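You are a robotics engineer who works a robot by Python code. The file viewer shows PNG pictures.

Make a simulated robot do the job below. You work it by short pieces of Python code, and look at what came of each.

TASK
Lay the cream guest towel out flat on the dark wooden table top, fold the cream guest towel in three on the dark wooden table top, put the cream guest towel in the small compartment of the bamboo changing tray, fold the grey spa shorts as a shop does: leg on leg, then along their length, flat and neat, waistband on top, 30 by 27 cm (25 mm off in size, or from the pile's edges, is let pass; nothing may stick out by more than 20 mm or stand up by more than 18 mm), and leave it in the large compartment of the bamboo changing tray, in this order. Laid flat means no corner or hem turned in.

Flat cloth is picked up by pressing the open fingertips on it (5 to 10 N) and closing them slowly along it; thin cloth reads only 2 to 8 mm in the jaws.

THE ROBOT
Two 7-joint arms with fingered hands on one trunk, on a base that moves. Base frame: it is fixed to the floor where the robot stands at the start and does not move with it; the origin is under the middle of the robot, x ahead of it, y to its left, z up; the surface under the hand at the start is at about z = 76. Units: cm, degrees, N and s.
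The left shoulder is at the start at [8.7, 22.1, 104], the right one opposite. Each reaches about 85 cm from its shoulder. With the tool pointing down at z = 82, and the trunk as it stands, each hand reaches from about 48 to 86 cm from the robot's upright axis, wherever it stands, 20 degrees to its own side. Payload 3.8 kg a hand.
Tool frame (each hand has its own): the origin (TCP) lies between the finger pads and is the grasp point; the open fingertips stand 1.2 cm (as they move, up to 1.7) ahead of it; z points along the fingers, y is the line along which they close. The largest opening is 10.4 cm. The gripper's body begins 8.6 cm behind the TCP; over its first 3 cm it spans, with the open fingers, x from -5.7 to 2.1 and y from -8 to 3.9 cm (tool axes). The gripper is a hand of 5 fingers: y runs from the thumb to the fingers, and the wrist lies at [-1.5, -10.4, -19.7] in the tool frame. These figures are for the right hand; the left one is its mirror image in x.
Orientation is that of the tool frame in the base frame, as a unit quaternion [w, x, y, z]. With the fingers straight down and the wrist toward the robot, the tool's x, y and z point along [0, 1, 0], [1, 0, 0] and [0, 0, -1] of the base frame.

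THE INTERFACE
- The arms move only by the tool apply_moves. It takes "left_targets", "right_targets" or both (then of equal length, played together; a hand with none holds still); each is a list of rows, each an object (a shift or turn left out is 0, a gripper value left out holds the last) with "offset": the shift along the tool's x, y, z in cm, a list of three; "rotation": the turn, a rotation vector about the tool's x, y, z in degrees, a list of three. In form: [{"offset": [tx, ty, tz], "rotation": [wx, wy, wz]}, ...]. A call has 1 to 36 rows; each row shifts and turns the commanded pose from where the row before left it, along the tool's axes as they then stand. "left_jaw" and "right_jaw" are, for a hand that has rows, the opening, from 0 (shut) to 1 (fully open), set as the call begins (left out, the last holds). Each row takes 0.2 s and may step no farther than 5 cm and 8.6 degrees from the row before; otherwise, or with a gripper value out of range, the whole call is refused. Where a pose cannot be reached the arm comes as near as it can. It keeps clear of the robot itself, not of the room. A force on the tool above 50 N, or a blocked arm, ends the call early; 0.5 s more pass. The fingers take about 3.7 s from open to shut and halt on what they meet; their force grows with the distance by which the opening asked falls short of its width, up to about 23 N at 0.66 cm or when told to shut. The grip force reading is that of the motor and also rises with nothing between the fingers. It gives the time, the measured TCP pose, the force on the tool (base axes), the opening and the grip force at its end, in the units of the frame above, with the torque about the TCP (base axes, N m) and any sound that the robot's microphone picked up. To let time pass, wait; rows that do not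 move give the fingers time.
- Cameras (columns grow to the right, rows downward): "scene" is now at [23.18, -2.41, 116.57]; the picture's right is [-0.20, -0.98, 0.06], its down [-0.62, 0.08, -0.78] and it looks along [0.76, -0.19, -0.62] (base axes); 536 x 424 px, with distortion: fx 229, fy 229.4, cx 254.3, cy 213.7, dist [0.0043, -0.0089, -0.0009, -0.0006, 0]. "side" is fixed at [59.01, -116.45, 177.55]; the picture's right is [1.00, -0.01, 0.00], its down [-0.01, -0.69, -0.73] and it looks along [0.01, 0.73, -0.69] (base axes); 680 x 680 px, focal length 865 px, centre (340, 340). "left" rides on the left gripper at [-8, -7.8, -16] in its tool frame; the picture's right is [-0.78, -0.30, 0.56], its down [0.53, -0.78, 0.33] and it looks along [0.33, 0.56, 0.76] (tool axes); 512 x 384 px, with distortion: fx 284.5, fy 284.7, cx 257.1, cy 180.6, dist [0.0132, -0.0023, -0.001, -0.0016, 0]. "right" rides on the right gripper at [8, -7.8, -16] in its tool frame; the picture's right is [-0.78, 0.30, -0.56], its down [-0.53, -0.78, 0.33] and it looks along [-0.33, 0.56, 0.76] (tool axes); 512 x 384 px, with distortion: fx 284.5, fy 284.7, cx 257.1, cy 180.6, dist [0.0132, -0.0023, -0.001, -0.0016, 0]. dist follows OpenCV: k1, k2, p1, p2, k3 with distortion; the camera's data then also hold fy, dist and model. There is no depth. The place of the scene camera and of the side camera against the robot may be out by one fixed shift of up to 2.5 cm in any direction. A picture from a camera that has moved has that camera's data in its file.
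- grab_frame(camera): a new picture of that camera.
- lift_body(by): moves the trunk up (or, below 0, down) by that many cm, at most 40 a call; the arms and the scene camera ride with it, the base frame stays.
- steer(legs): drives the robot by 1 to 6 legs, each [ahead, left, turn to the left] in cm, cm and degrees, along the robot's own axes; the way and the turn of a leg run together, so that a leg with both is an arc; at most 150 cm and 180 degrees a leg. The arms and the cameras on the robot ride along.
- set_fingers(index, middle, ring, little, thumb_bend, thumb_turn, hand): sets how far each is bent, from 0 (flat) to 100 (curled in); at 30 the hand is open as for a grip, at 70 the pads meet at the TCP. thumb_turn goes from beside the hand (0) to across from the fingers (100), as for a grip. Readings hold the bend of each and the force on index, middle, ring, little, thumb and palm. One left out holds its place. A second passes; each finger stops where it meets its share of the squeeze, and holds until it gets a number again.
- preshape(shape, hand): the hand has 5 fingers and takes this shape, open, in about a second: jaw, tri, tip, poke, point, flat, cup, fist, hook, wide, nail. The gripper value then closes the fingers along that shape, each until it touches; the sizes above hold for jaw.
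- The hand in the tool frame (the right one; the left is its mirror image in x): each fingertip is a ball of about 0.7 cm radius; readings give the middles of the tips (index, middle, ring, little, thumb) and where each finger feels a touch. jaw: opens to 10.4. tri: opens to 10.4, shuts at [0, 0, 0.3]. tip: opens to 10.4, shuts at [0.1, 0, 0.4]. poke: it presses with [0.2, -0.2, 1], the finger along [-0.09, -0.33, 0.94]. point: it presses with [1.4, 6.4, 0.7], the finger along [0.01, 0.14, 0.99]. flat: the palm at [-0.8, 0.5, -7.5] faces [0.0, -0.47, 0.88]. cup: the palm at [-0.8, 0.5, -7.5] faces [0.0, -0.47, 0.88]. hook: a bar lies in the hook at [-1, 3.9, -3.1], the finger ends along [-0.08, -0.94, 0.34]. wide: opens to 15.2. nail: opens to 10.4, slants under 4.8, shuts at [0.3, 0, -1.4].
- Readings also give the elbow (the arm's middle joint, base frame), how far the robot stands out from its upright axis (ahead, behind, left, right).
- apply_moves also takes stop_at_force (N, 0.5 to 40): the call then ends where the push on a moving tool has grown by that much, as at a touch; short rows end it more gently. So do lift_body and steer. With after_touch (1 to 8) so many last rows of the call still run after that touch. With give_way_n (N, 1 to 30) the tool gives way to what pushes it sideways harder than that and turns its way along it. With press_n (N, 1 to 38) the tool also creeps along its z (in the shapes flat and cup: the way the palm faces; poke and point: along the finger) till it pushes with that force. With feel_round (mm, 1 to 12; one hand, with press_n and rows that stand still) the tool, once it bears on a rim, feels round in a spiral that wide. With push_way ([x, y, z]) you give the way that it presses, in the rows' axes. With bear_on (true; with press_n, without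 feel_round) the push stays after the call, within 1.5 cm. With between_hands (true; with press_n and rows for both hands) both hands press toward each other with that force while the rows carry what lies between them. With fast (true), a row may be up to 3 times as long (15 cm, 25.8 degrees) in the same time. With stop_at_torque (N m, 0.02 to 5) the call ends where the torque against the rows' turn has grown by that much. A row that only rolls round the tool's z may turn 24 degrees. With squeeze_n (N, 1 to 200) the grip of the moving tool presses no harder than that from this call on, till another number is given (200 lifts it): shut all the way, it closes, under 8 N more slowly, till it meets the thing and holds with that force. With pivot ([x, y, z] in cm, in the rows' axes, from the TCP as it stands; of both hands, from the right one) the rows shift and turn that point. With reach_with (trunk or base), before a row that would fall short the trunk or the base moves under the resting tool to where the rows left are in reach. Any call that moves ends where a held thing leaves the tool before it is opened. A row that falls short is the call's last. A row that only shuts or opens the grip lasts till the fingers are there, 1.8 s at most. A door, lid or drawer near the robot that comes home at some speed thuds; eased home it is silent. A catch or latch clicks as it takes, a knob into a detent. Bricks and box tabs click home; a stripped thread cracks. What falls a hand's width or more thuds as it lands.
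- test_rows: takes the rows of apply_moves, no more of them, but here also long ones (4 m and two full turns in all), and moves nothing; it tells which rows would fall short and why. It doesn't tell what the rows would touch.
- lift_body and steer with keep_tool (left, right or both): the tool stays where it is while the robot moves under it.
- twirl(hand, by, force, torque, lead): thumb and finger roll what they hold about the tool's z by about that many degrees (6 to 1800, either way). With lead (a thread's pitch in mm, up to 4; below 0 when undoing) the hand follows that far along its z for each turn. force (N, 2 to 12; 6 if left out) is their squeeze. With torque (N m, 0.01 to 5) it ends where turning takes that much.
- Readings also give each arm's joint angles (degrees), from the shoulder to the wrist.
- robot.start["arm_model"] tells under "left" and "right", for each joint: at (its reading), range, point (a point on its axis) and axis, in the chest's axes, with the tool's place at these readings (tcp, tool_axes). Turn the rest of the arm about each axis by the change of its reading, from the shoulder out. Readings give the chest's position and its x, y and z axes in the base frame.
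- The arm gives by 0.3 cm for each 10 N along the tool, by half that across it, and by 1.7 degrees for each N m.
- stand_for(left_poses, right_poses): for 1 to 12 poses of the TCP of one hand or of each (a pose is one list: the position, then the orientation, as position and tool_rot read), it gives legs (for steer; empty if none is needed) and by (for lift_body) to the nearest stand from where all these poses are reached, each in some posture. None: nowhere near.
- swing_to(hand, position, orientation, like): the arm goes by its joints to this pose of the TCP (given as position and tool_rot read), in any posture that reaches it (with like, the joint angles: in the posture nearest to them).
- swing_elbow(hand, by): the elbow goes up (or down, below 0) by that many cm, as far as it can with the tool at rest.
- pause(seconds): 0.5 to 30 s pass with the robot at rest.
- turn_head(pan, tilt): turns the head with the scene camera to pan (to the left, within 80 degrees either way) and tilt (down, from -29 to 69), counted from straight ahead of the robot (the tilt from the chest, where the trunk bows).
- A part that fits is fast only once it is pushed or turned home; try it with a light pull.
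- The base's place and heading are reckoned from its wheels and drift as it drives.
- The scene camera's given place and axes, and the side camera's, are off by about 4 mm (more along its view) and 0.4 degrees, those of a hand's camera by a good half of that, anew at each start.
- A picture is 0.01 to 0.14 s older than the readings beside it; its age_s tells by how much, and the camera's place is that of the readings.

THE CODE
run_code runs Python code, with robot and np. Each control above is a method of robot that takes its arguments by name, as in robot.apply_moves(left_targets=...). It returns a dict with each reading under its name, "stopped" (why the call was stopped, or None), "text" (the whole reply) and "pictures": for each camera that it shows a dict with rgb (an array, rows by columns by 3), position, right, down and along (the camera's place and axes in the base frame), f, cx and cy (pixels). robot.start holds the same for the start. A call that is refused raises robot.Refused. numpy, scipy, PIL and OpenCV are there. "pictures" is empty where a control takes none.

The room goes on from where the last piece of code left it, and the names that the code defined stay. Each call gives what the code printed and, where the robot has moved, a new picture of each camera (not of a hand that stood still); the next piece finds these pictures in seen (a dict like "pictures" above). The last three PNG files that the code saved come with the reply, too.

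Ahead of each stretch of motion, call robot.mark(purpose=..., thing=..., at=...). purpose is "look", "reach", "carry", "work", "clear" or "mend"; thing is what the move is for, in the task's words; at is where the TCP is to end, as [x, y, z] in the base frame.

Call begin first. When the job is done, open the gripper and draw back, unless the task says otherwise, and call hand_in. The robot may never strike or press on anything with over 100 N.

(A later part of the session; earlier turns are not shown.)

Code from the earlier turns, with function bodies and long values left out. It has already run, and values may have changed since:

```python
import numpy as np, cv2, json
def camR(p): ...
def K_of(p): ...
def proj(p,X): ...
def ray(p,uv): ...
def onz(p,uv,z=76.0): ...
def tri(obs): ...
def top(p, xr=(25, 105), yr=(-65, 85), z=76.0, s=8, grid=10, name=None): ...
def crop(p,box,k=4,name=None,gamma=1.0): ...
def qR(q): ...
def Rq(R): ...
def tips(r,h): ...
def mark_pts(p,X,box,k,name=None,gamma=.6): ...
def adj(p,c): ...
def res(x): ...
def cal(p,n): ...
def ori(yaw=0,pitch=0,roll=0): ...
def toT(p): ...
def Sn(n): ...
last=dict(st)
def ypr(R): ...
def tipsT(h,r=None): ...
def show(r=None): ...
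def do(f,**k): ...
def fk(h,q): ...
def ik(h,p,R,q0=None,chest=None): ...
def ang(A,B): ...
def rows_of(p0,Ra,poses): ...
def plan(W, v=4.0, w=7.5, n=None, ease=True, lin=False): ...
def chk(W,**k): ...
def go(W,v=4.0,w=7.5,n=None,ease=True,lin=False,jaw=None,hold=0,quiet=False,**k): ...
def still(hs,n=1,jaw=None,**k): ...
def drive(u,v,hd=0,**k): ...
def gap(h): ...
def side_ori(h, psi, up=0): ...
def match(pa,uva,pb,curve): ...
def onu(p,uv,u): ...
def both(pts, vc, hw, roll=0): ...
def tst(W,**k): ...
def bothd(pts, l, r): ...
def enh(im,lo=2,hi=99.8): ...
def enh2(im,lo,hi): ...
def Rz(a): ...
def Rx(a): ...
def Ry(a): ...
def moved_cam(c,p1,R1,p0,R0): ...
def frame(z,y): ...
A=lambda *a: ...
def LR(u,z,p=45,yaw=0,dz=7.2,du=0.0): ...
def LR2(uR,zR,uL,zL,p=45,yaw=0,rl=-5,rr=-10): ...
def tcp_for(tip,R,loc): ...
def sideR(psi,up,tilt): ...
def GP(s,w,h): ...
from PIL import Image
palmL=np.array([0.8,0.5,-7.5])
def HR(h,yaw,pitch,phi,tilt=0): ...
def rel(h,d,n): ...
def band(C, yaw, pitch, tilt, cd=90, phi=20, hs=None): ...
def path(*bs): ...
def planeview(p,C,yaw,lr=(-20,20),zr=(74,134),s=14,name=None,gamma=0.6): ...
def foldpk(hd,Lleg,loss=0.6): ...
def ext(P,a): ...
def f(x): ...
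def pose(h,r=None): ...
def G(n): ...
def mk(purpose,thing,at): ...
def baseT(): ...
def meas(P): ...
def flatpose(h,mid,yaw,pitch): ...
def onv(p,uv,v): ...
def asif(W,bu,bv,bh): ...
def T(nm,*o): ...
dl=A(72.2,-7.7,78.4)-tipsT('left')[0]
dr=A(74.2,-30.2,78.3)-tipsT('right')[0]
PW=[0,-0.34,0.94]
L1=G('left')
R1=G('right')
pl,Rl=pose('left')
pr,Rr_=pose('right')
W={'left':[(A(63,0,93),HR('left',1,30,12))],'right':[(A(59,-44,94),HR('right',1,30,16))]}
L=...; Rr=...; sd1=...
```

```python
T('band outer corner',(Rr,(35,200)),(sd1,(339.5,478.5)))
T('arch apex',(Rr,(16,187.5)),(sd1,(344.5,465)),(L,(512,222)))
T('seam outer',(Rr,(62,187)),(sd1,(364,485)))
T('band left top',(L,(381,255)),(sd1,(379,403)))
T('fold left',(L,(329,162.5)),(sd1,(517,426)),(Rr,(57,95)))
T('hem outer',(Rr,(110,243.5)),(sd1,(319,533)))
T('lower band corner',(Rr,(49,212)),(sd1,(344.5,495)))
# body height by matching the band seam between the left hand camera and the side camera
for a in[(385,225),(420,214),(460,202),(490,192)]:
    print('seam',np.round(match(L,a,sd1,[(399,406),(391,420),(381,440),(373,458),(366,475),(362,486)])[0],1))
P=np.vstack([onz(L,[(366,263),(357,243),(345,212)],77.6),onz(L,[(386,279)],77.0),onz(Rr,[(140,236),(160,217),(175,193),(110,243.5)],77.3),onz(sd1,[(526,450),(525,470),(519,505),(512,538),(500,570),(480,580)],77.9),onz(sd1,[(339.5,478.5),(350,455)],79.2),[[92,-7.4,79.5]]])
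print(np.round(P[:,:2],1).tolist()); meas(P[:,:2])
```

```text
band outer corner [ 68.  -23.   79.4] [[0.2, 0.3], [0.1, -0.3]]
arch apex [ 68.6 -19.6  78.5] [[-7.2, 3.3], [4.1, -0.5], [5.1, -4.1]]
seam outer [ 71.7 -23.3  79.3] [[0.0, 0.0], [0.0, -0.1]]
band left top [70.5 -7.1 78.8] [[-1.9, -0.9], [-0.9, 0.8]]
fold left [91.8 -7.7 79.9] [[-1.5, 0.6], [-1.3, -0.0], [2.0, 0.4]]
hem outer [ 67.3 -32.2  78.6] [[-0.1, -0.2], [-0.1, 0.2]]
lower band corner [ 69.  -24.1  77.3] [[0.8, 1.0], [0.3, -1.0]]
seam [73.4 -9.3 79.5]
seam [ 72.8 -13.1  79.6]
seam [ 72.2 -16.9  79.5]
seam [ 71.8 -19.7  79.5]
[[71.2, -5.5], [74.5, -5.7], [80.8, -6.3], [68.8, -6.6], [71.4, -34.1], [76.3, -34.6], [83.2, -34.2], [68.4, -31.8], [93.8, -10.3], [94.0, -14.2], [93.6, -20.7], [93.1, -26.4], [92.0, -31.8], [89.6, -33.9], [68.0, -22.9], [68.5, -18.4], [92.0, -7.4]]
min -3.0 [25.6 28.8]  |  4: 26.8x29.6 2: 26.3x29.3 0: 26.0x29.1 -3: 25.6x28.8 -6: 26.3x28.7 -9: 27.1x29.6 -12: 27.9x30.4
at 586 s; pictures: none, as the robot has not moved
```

```python
ftl=np.array(last['left_fingertips']); print(ftl.tolist())
R1_=ori(-3,26.5,0); p1=tcp_for((92.9,-9.4,78.9),R1_,ftl[1])
print(np.round(p1+ftl@R1_.T,1).tolist(),'palm',p1+R1_@palmL,'wrist',p1+R1_@A(1.5,-10.4,-19.7),'cam',p1+R1_@A(-8,-7.8,-16))
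W={'left':[(p1+A(-6,2,9),R1_),(p1+A(-0.5,0,4),R1_),(p1+A(0,0,0.8),R1_)]}
if tst({'left':W['left']+[(p1-A(0,0,1.1),R1_)]},v=3):
    mk('work','grey spa shorts',p1-A(0,0,0.7))
    go(W,v=3,quiet=True); print(last['stopped'],last['left_ft_force'])
    if last['stopped'] is None:
        still(['left'],n=15,press_n=12); show(); print(np.round(tipsT('left'),1).tolist())
    sd1=G('side'); crop(sd1,(260,330,560,620),4,'sdc.png',gamma=0.8)
```

```text
[[-1.17, 9.6, -2.5], [0.96, 10.62, -1.92], [3.32, 9.76, -2.36], [5.38, 7.6, -3.7], [-4.01, 5.7, -4.65]]
[[91.6, -11.5, 79.0], [92.9, -9.4, 78.9], [92.1, -7.0, 78.9], [89.6, -4.8, 79.1], [87.0, -14.1, 79.1]] palm [81.36 -8.96 79.38] wrist [66.22 -7.46 85.43] cam [ 69.7  -17.16  83.28]
14 every row is in reach
left 
None [-0.3, -2.1, 0.4]
t 592.9 stopped None base [4.16, -28.91, -14.2] chest [ 10.82 -26.87 121.14]
  left [ 84.42 -10.05  71.59] ypr [-2.94 27.42 -0.59] F [-1.32 -0.88 12.1 ] open 0.0 grip 0.0 ff [0.0, 0.0, 0.1, 0.1, 0.0, 0.1] q [43.5, -2.0, -13.3, 27.9, -48.3, -4.1, 57.8]
  right [ 58.87 -44.02  94.15] ypr [ 0.91 30.14 15.99] F [ 0.23 -0.46  0.3 ] open 0.0 grip 0.0 ff [0.0, 0.0, 0.1, 0.1, 0.0, 0.0] q [-16.1, 67.4, -9.8, 137.8, -6.5, -37.0, 81.4]
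[[91.8, -11.6, 78.2], [93.0, -9.4, 78.2], [92.2, -7.1, 78.1], [89.8, -4.9, 78.3], [87.1, -14.2, 78.4]]
at 593 s; pictures: scene, left, side, sdc.png
```

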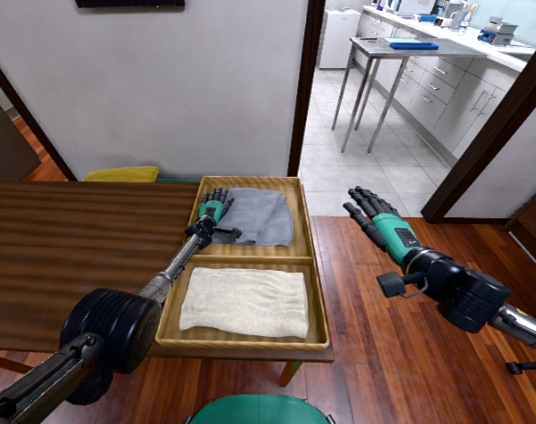

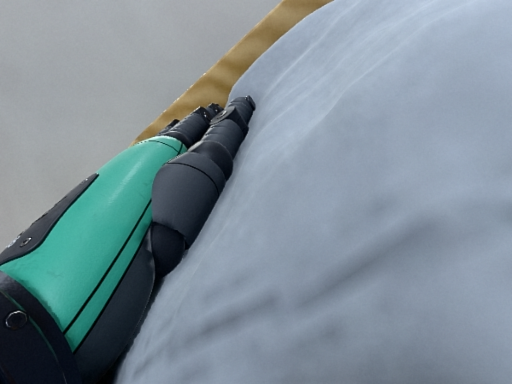

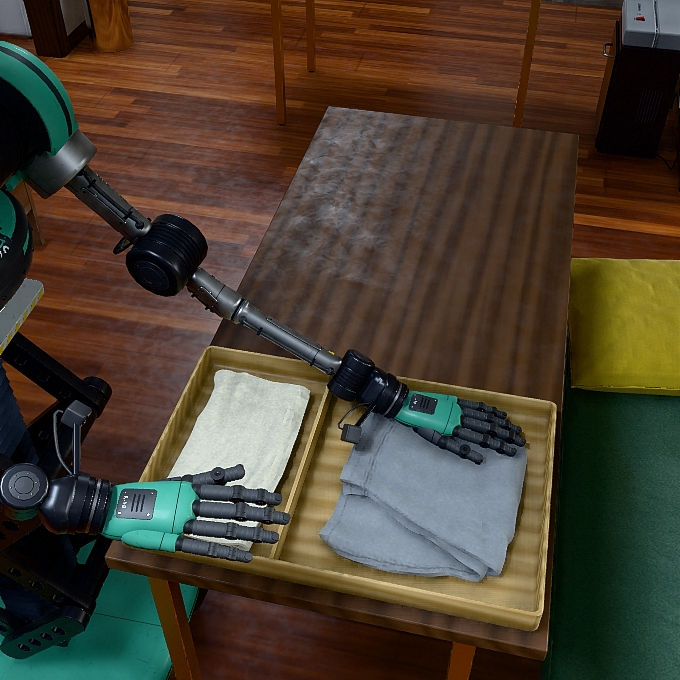

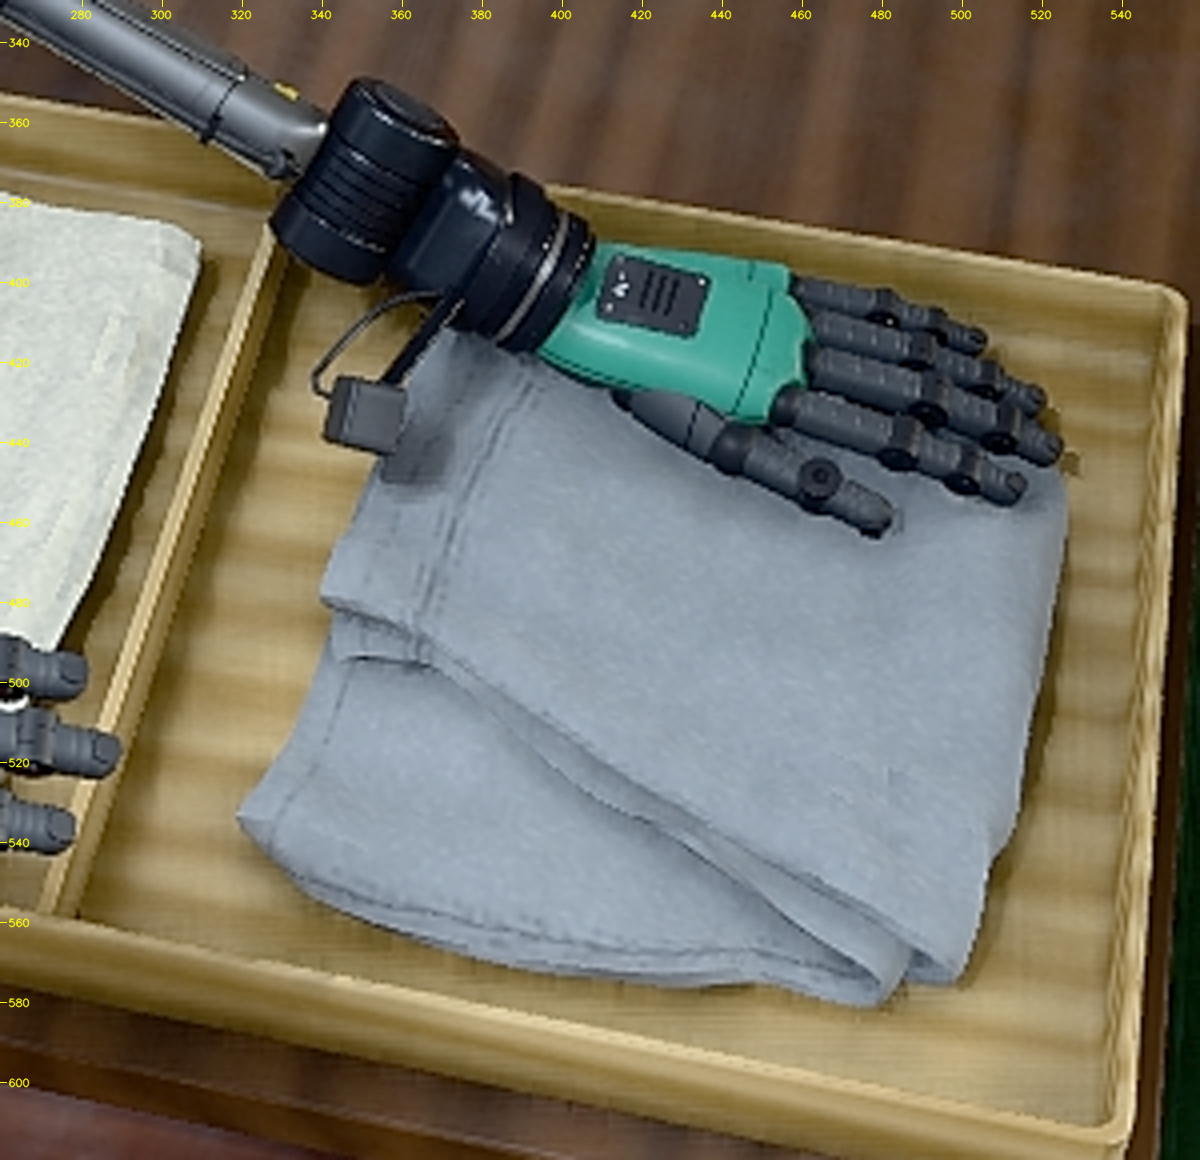

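```python
pl,Rl=pose('left')
R2=ori(-6,-2,0); p2=tcp_for((69.9,-20.6,80.2),R2,ftl[1])
print(np.round(p2+ftl@R2.T,1).tolist(),'palm',p2+R2@palmL,'cam',p2+R2@A(-8,-7.8,-16))
W={'left':[(pl+A(-0.2,0,3.5),Rl),(pl+A(-8,-3,9),ori(-4,18,0)),(p2+A(1,0.5,4),R2),(p2,R2)]}
if tst({'left':W['left']+[(p2-A(0,0,2.3),R2)]},v=3):
    mk('work','grey spa shorts',p2-A(0,0,2))
    go(W,v=3,quiet=True); print(last['stopped'],last['left_ft_force'])
    if last['stopped'] is None:
        pl,Rl=pose('left'); dnL=(Rl.T@A(0,0,-1)).tolist()
        still(['left'],n=16,press_n=6,push_way=dnL); show(); print(np.round(tipsT('left'),1).tolist())
    sd1=G('side'); crop(sd1,(260,330,560,620),4,'sdc.png',gamma=0.8)
```

```text
[[68.7, -22.6, 80.8], [69.9, -20.6, 80.2], [69.3, -18.2, 80.7], [67.4, -15.9, 82.1], [64.6, -25.0, 83.1]] palm [ 60.02 -19.72  86.13] cam [ 51.14 -27.64  94.91]
15 every row is in reach
left 
None [-0.3, -0.2, -0.2]
t 599.6 stopped None base [4.16, -28.91, -14.2] chest [ 10.93 -26.82 121.15]
  left [ 59.1  -20.52  76.45] ypr [-5.68 -1.78  0.25] F [-0.66  0.13  6.  ] open 0.0 grip 0.0 ff [0.1, 0.0, 0.0, 0.0, 0.0, 0.0] q [24.4, 23.1, -51.9, 102.8, 4.0, -72.3, 48.4]
  right [ 58.96 -43.98  94.11] ypr [ 0.91 30.14 15.99] F [ 0.28 -0.65  0.1 ] open 0.0 grip 0.1 ff [0.0, 0.0, 0.0, 0.0, 0.0, 0.0] q [-16.1, 67.4, -9.8, 137.8, -6.5, -37.0, 81.4]
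[[68.7, -22.6, 78.6], [70.0, -20.5, 78.1], [69.2, -18.2, 78.5], [67.3, -15.9, 79.9], [64.4, -25.1, 80.9]]
at 600 s; pictures: scene, left, side, sdc.png
```

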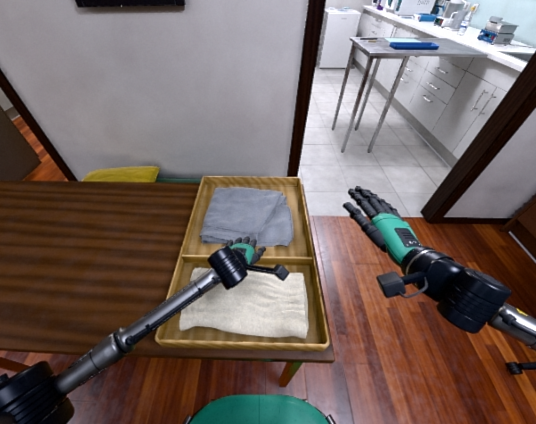

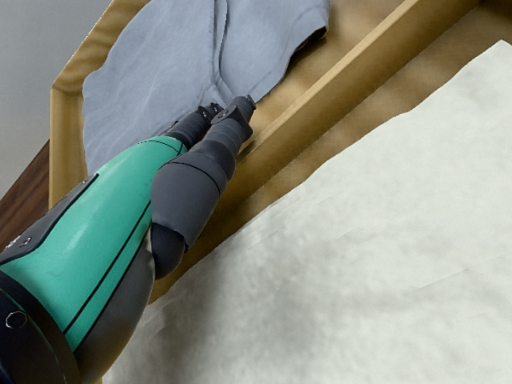

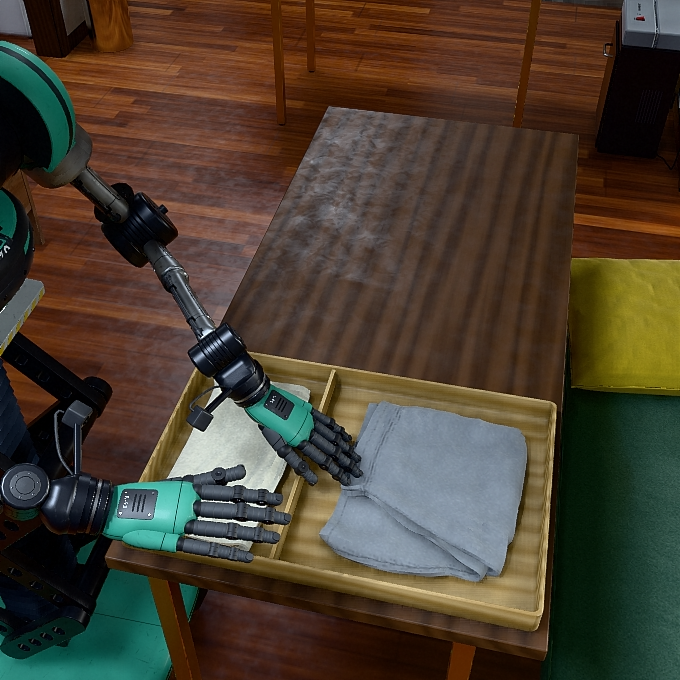

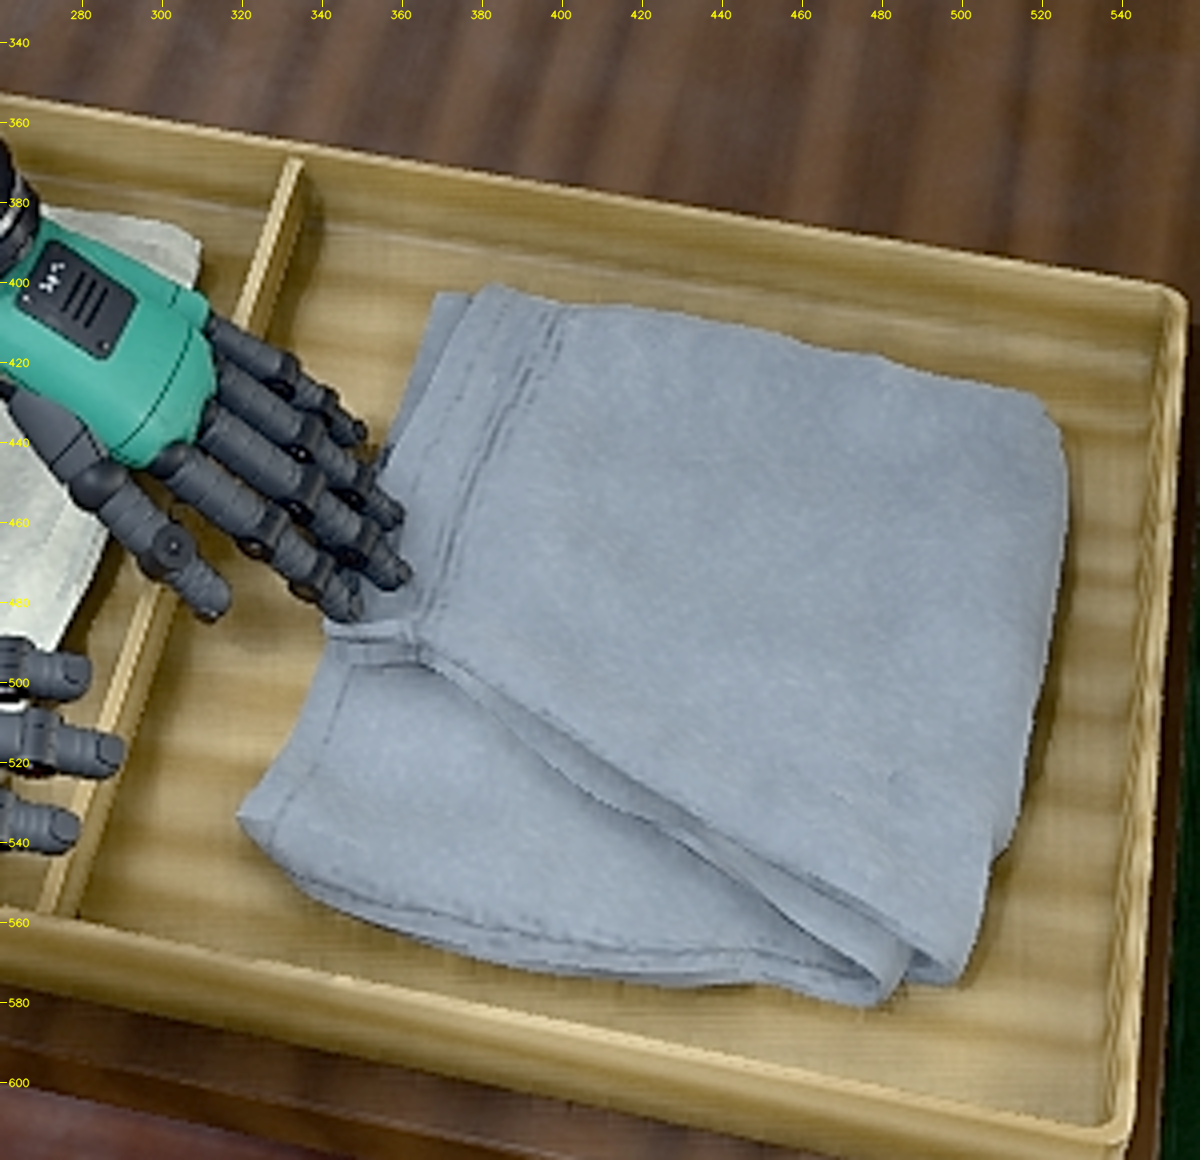

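```python
pl,Rl=pose('left')
W={'left':[(pl+A(0,0,4),Rl),(pl+A(0,5,11),ori(-4,10,-4)),(A(61,1,96),HR('left',1,28,14))]}
if tst(W,v=3):
    mk('clear','grey spa shorts',(61,1,96))
    go(W,v=3,hold=3)
    sd1=G('side'); sc1=G('scene'); L=G('left'); Rr=G('right')
    crop(sd1,(280,370,560,620),4,'sdc.png',gamma=0.8)
    Image.fromarray(np.hstack([crop(L,(280,40,512,300),4,gamma=0.9),crop(Rr,(0,40,250,300),4,gamma=0.8)])).save('l.png')
    ims=[top(p,(36,100),(-42,0),78,12,5) for p in(sc1,sd1)]
    Image.fromarray(np.hstack(ims)).save('tops.png')
```

```text
13 every row is in reach
left 
t 602.9 stopped None base [4.16, -28.91, -14.2] chest [ 11.02 -26.84 121.13]
  left [61.37  0.94 95.77] ypr [  0.3   26.74 -13.53] F [ 0.46 -2.05  0.6 ] open 0.0 grip 0.0 ff [0.0, 0.1, 0.0, 0.0, 0.0, 0.0] q [-14.9, 70.5, 0.0, 131.3, 17.5, -33.3, 65.0]
  right [ 59.01 -43.98  94.08] ypr [ 0.91 30.14 15.99] F [ 0.21 -0.77  0.  ] open 0.0 grip 0.0 ff [0.1, 0.0, 0.0, 0.1, 0.0, 0.0] q [-16.1, 67.4, -9.8, 137.8, -6.5, -37.0, 81.4]
  err {'left': [0.37, -0.06, -0.23]}
at 603 s; pictures: scene, left, side, sdc.png, l.png, tops.png
```

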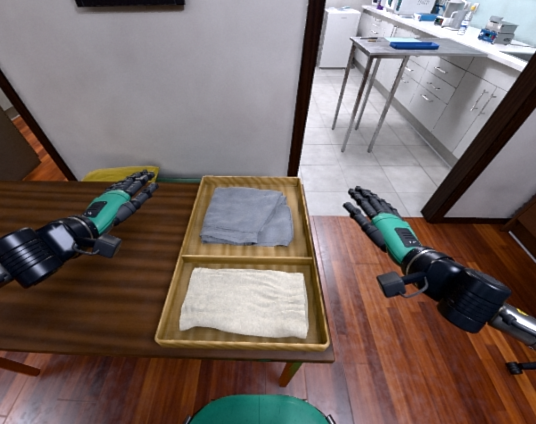

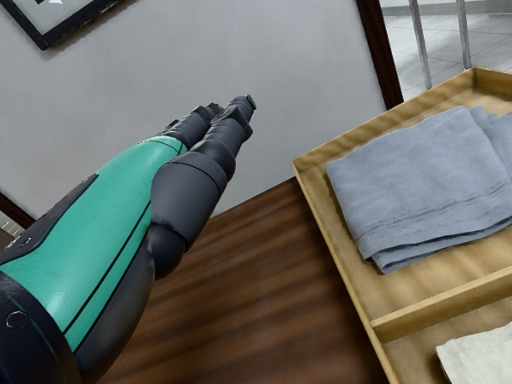

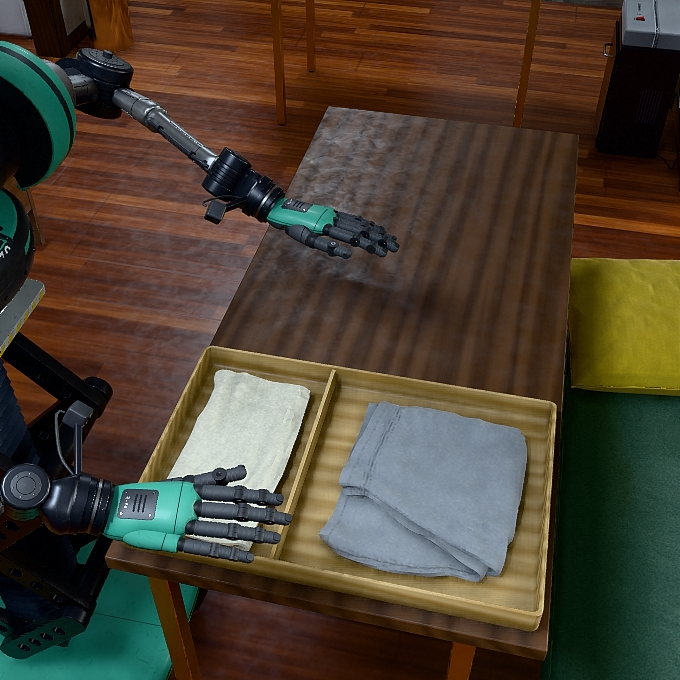

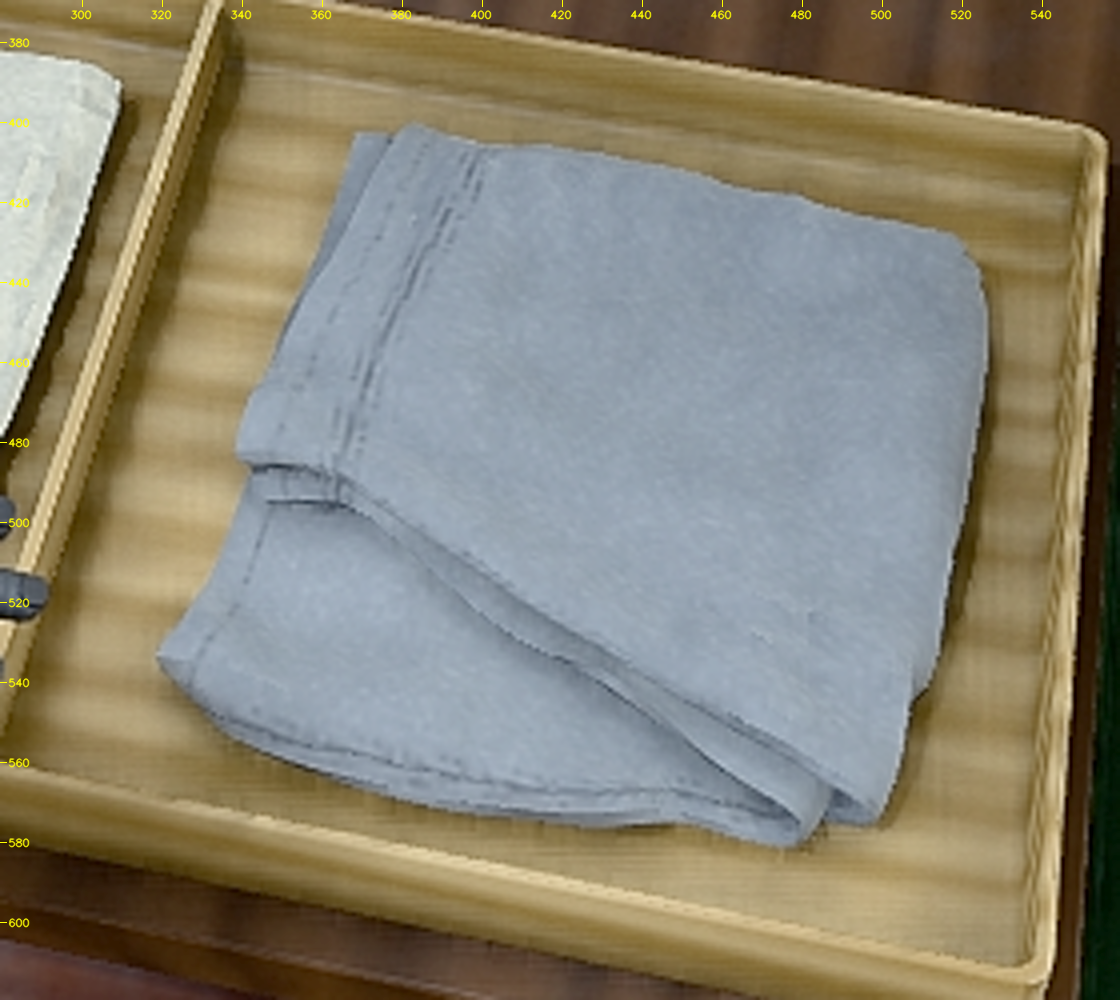

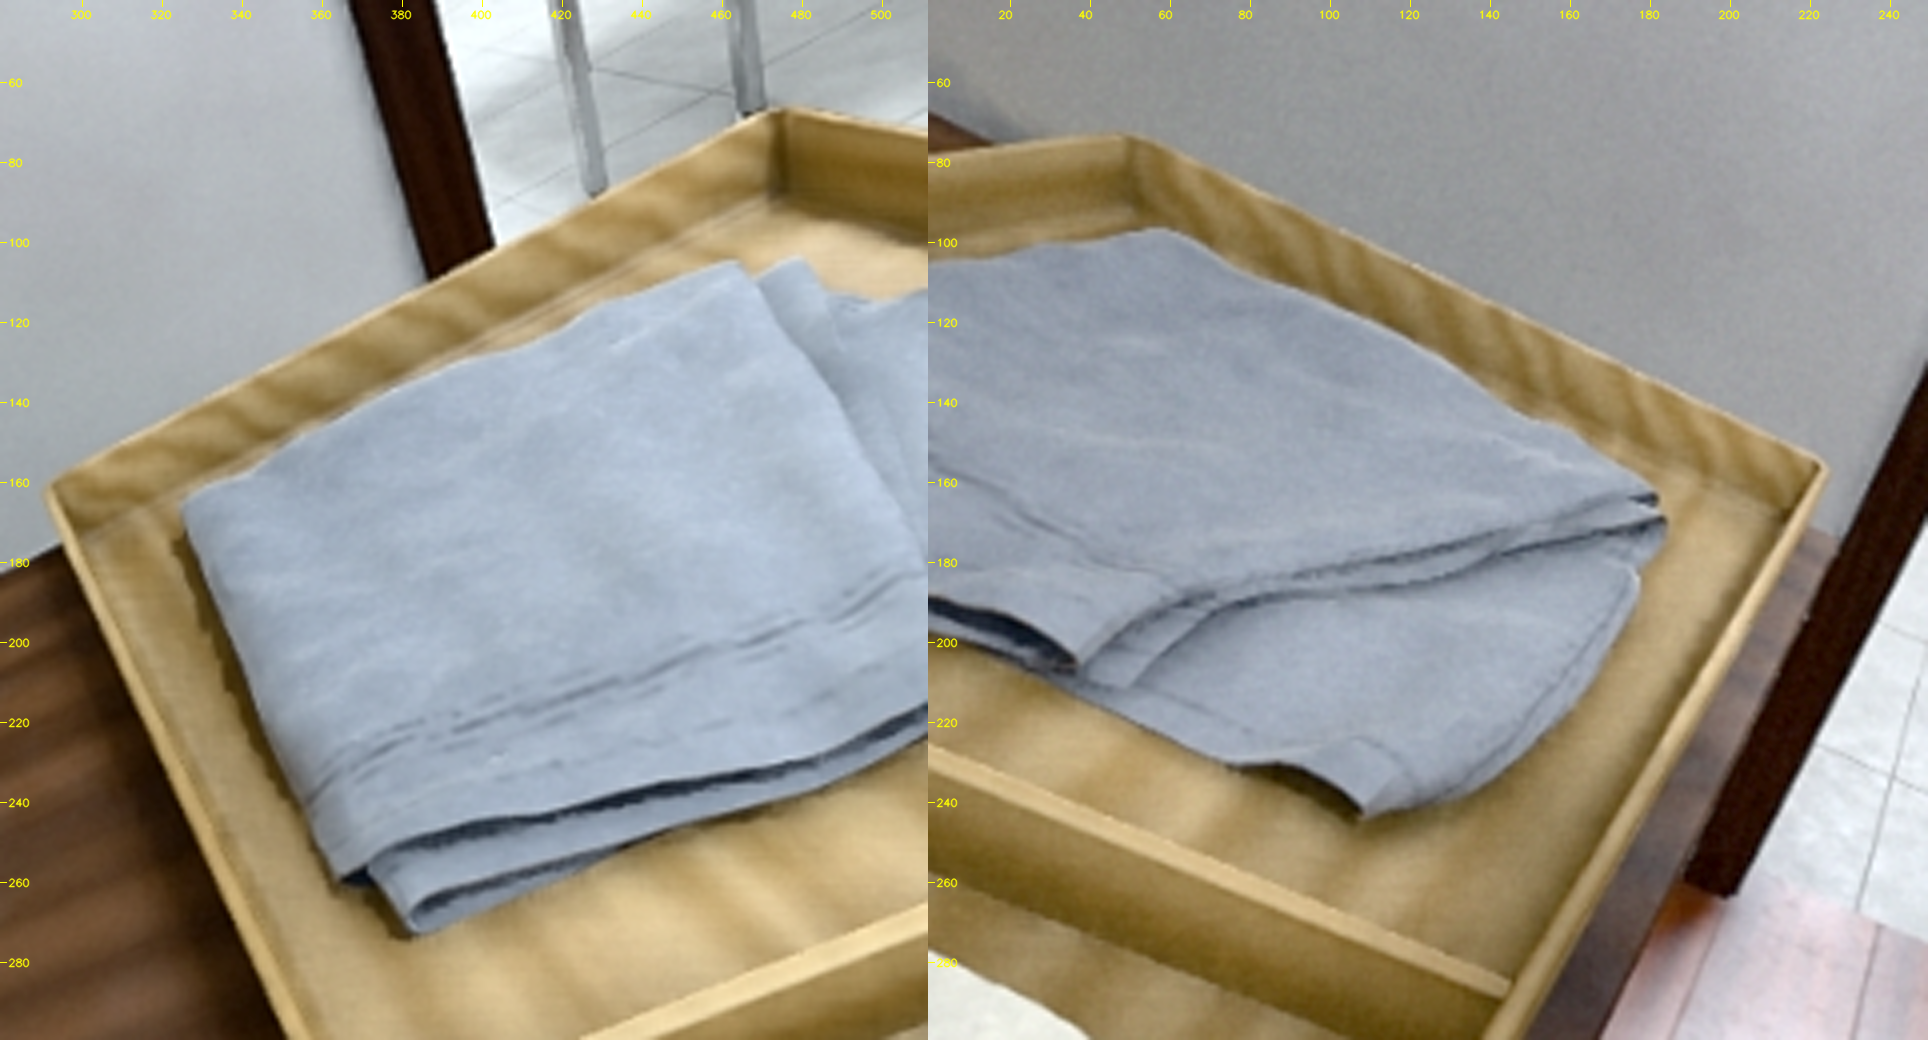

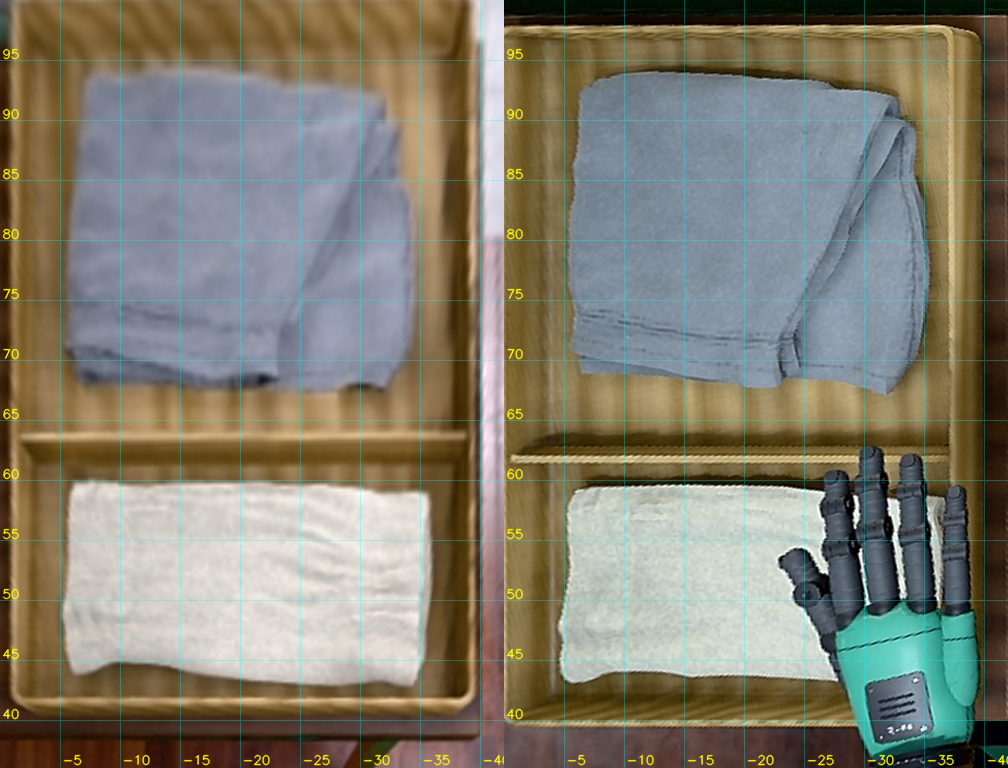

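```python
mk('clear','grey spa shorts',pose('left')[0])
do(robot.preshape,shape='jaw',hand='left'); do(robot.preshape,shape='jaw',hand='right'); show()
print(np.round(tipsT('left')[:,2].min(),1),np.round(tipsT('right')[:,2].min(),1))
```

```text
t 604.8 stopped None base [4.16, -28.91, -14.2] chest [ 11.02 -26.84 121.13]
  left [61.36  0.94 95.76] ypr [  0.32  26.67 -13.63] F [ 0.39 -2.18  0.6 ] open 9.74 grip 0.1 ff [0.0, 0.1, 0.1, 0.0, 0.1, 0.0] q [-14.8, 70.5, -0.1, 131.3, 17.5, -33.3, 65.0]
  right [ 59.01 -43.98  94.08] ypr [ 0.91 30.14 15.99] F [-0.01 -0.73  0.1 ] open 9.69 grip 0.0 ff [0.0, 0.0, 0.0, 0.0, 0.1, 0.1] q [-16.1, 67.4, -9.8, 137.8, -6.5, -37.0, 81.4]
93.0 91.4
at 605 s; pictures: scene, right, left, side
```

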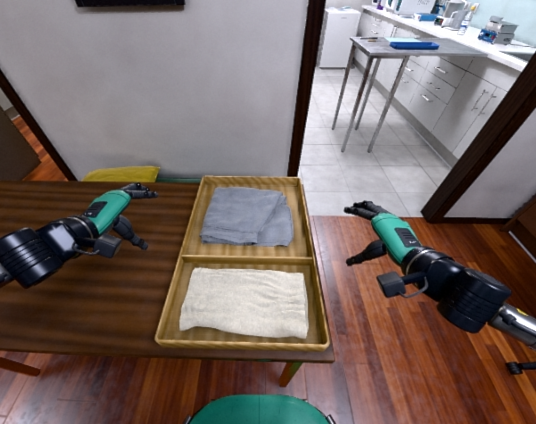

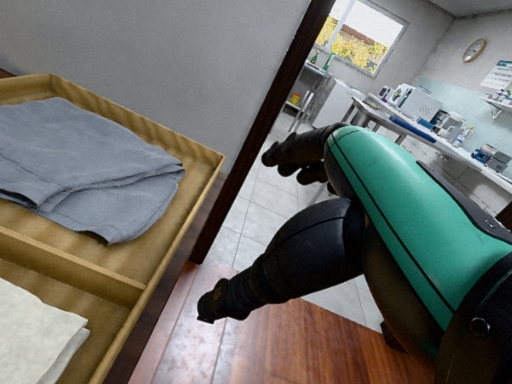

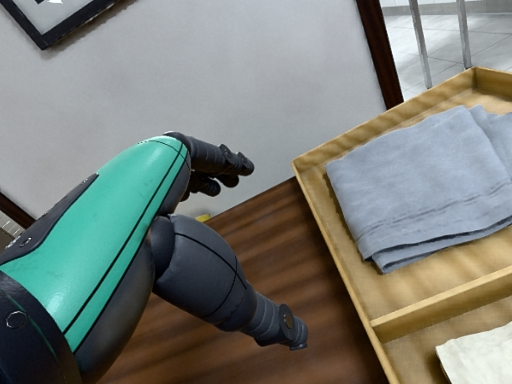

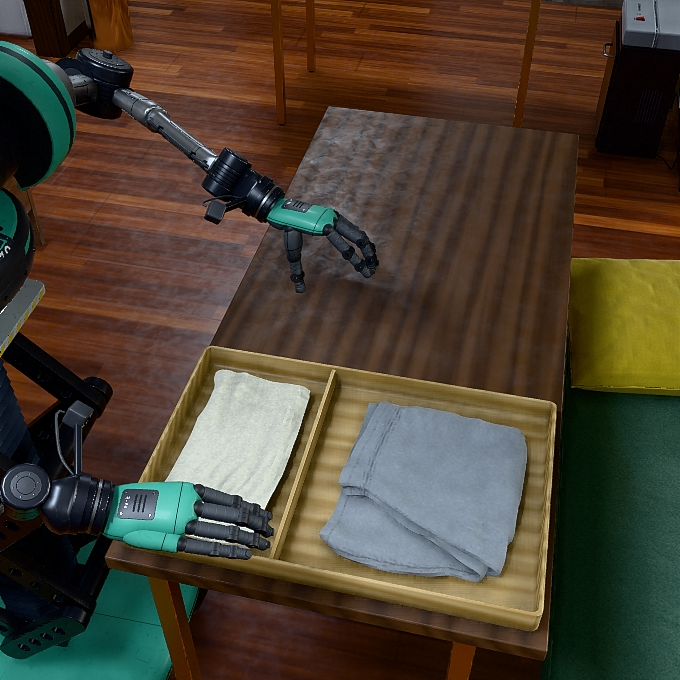

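Request:
hand_in()

```text
Handed in.
```

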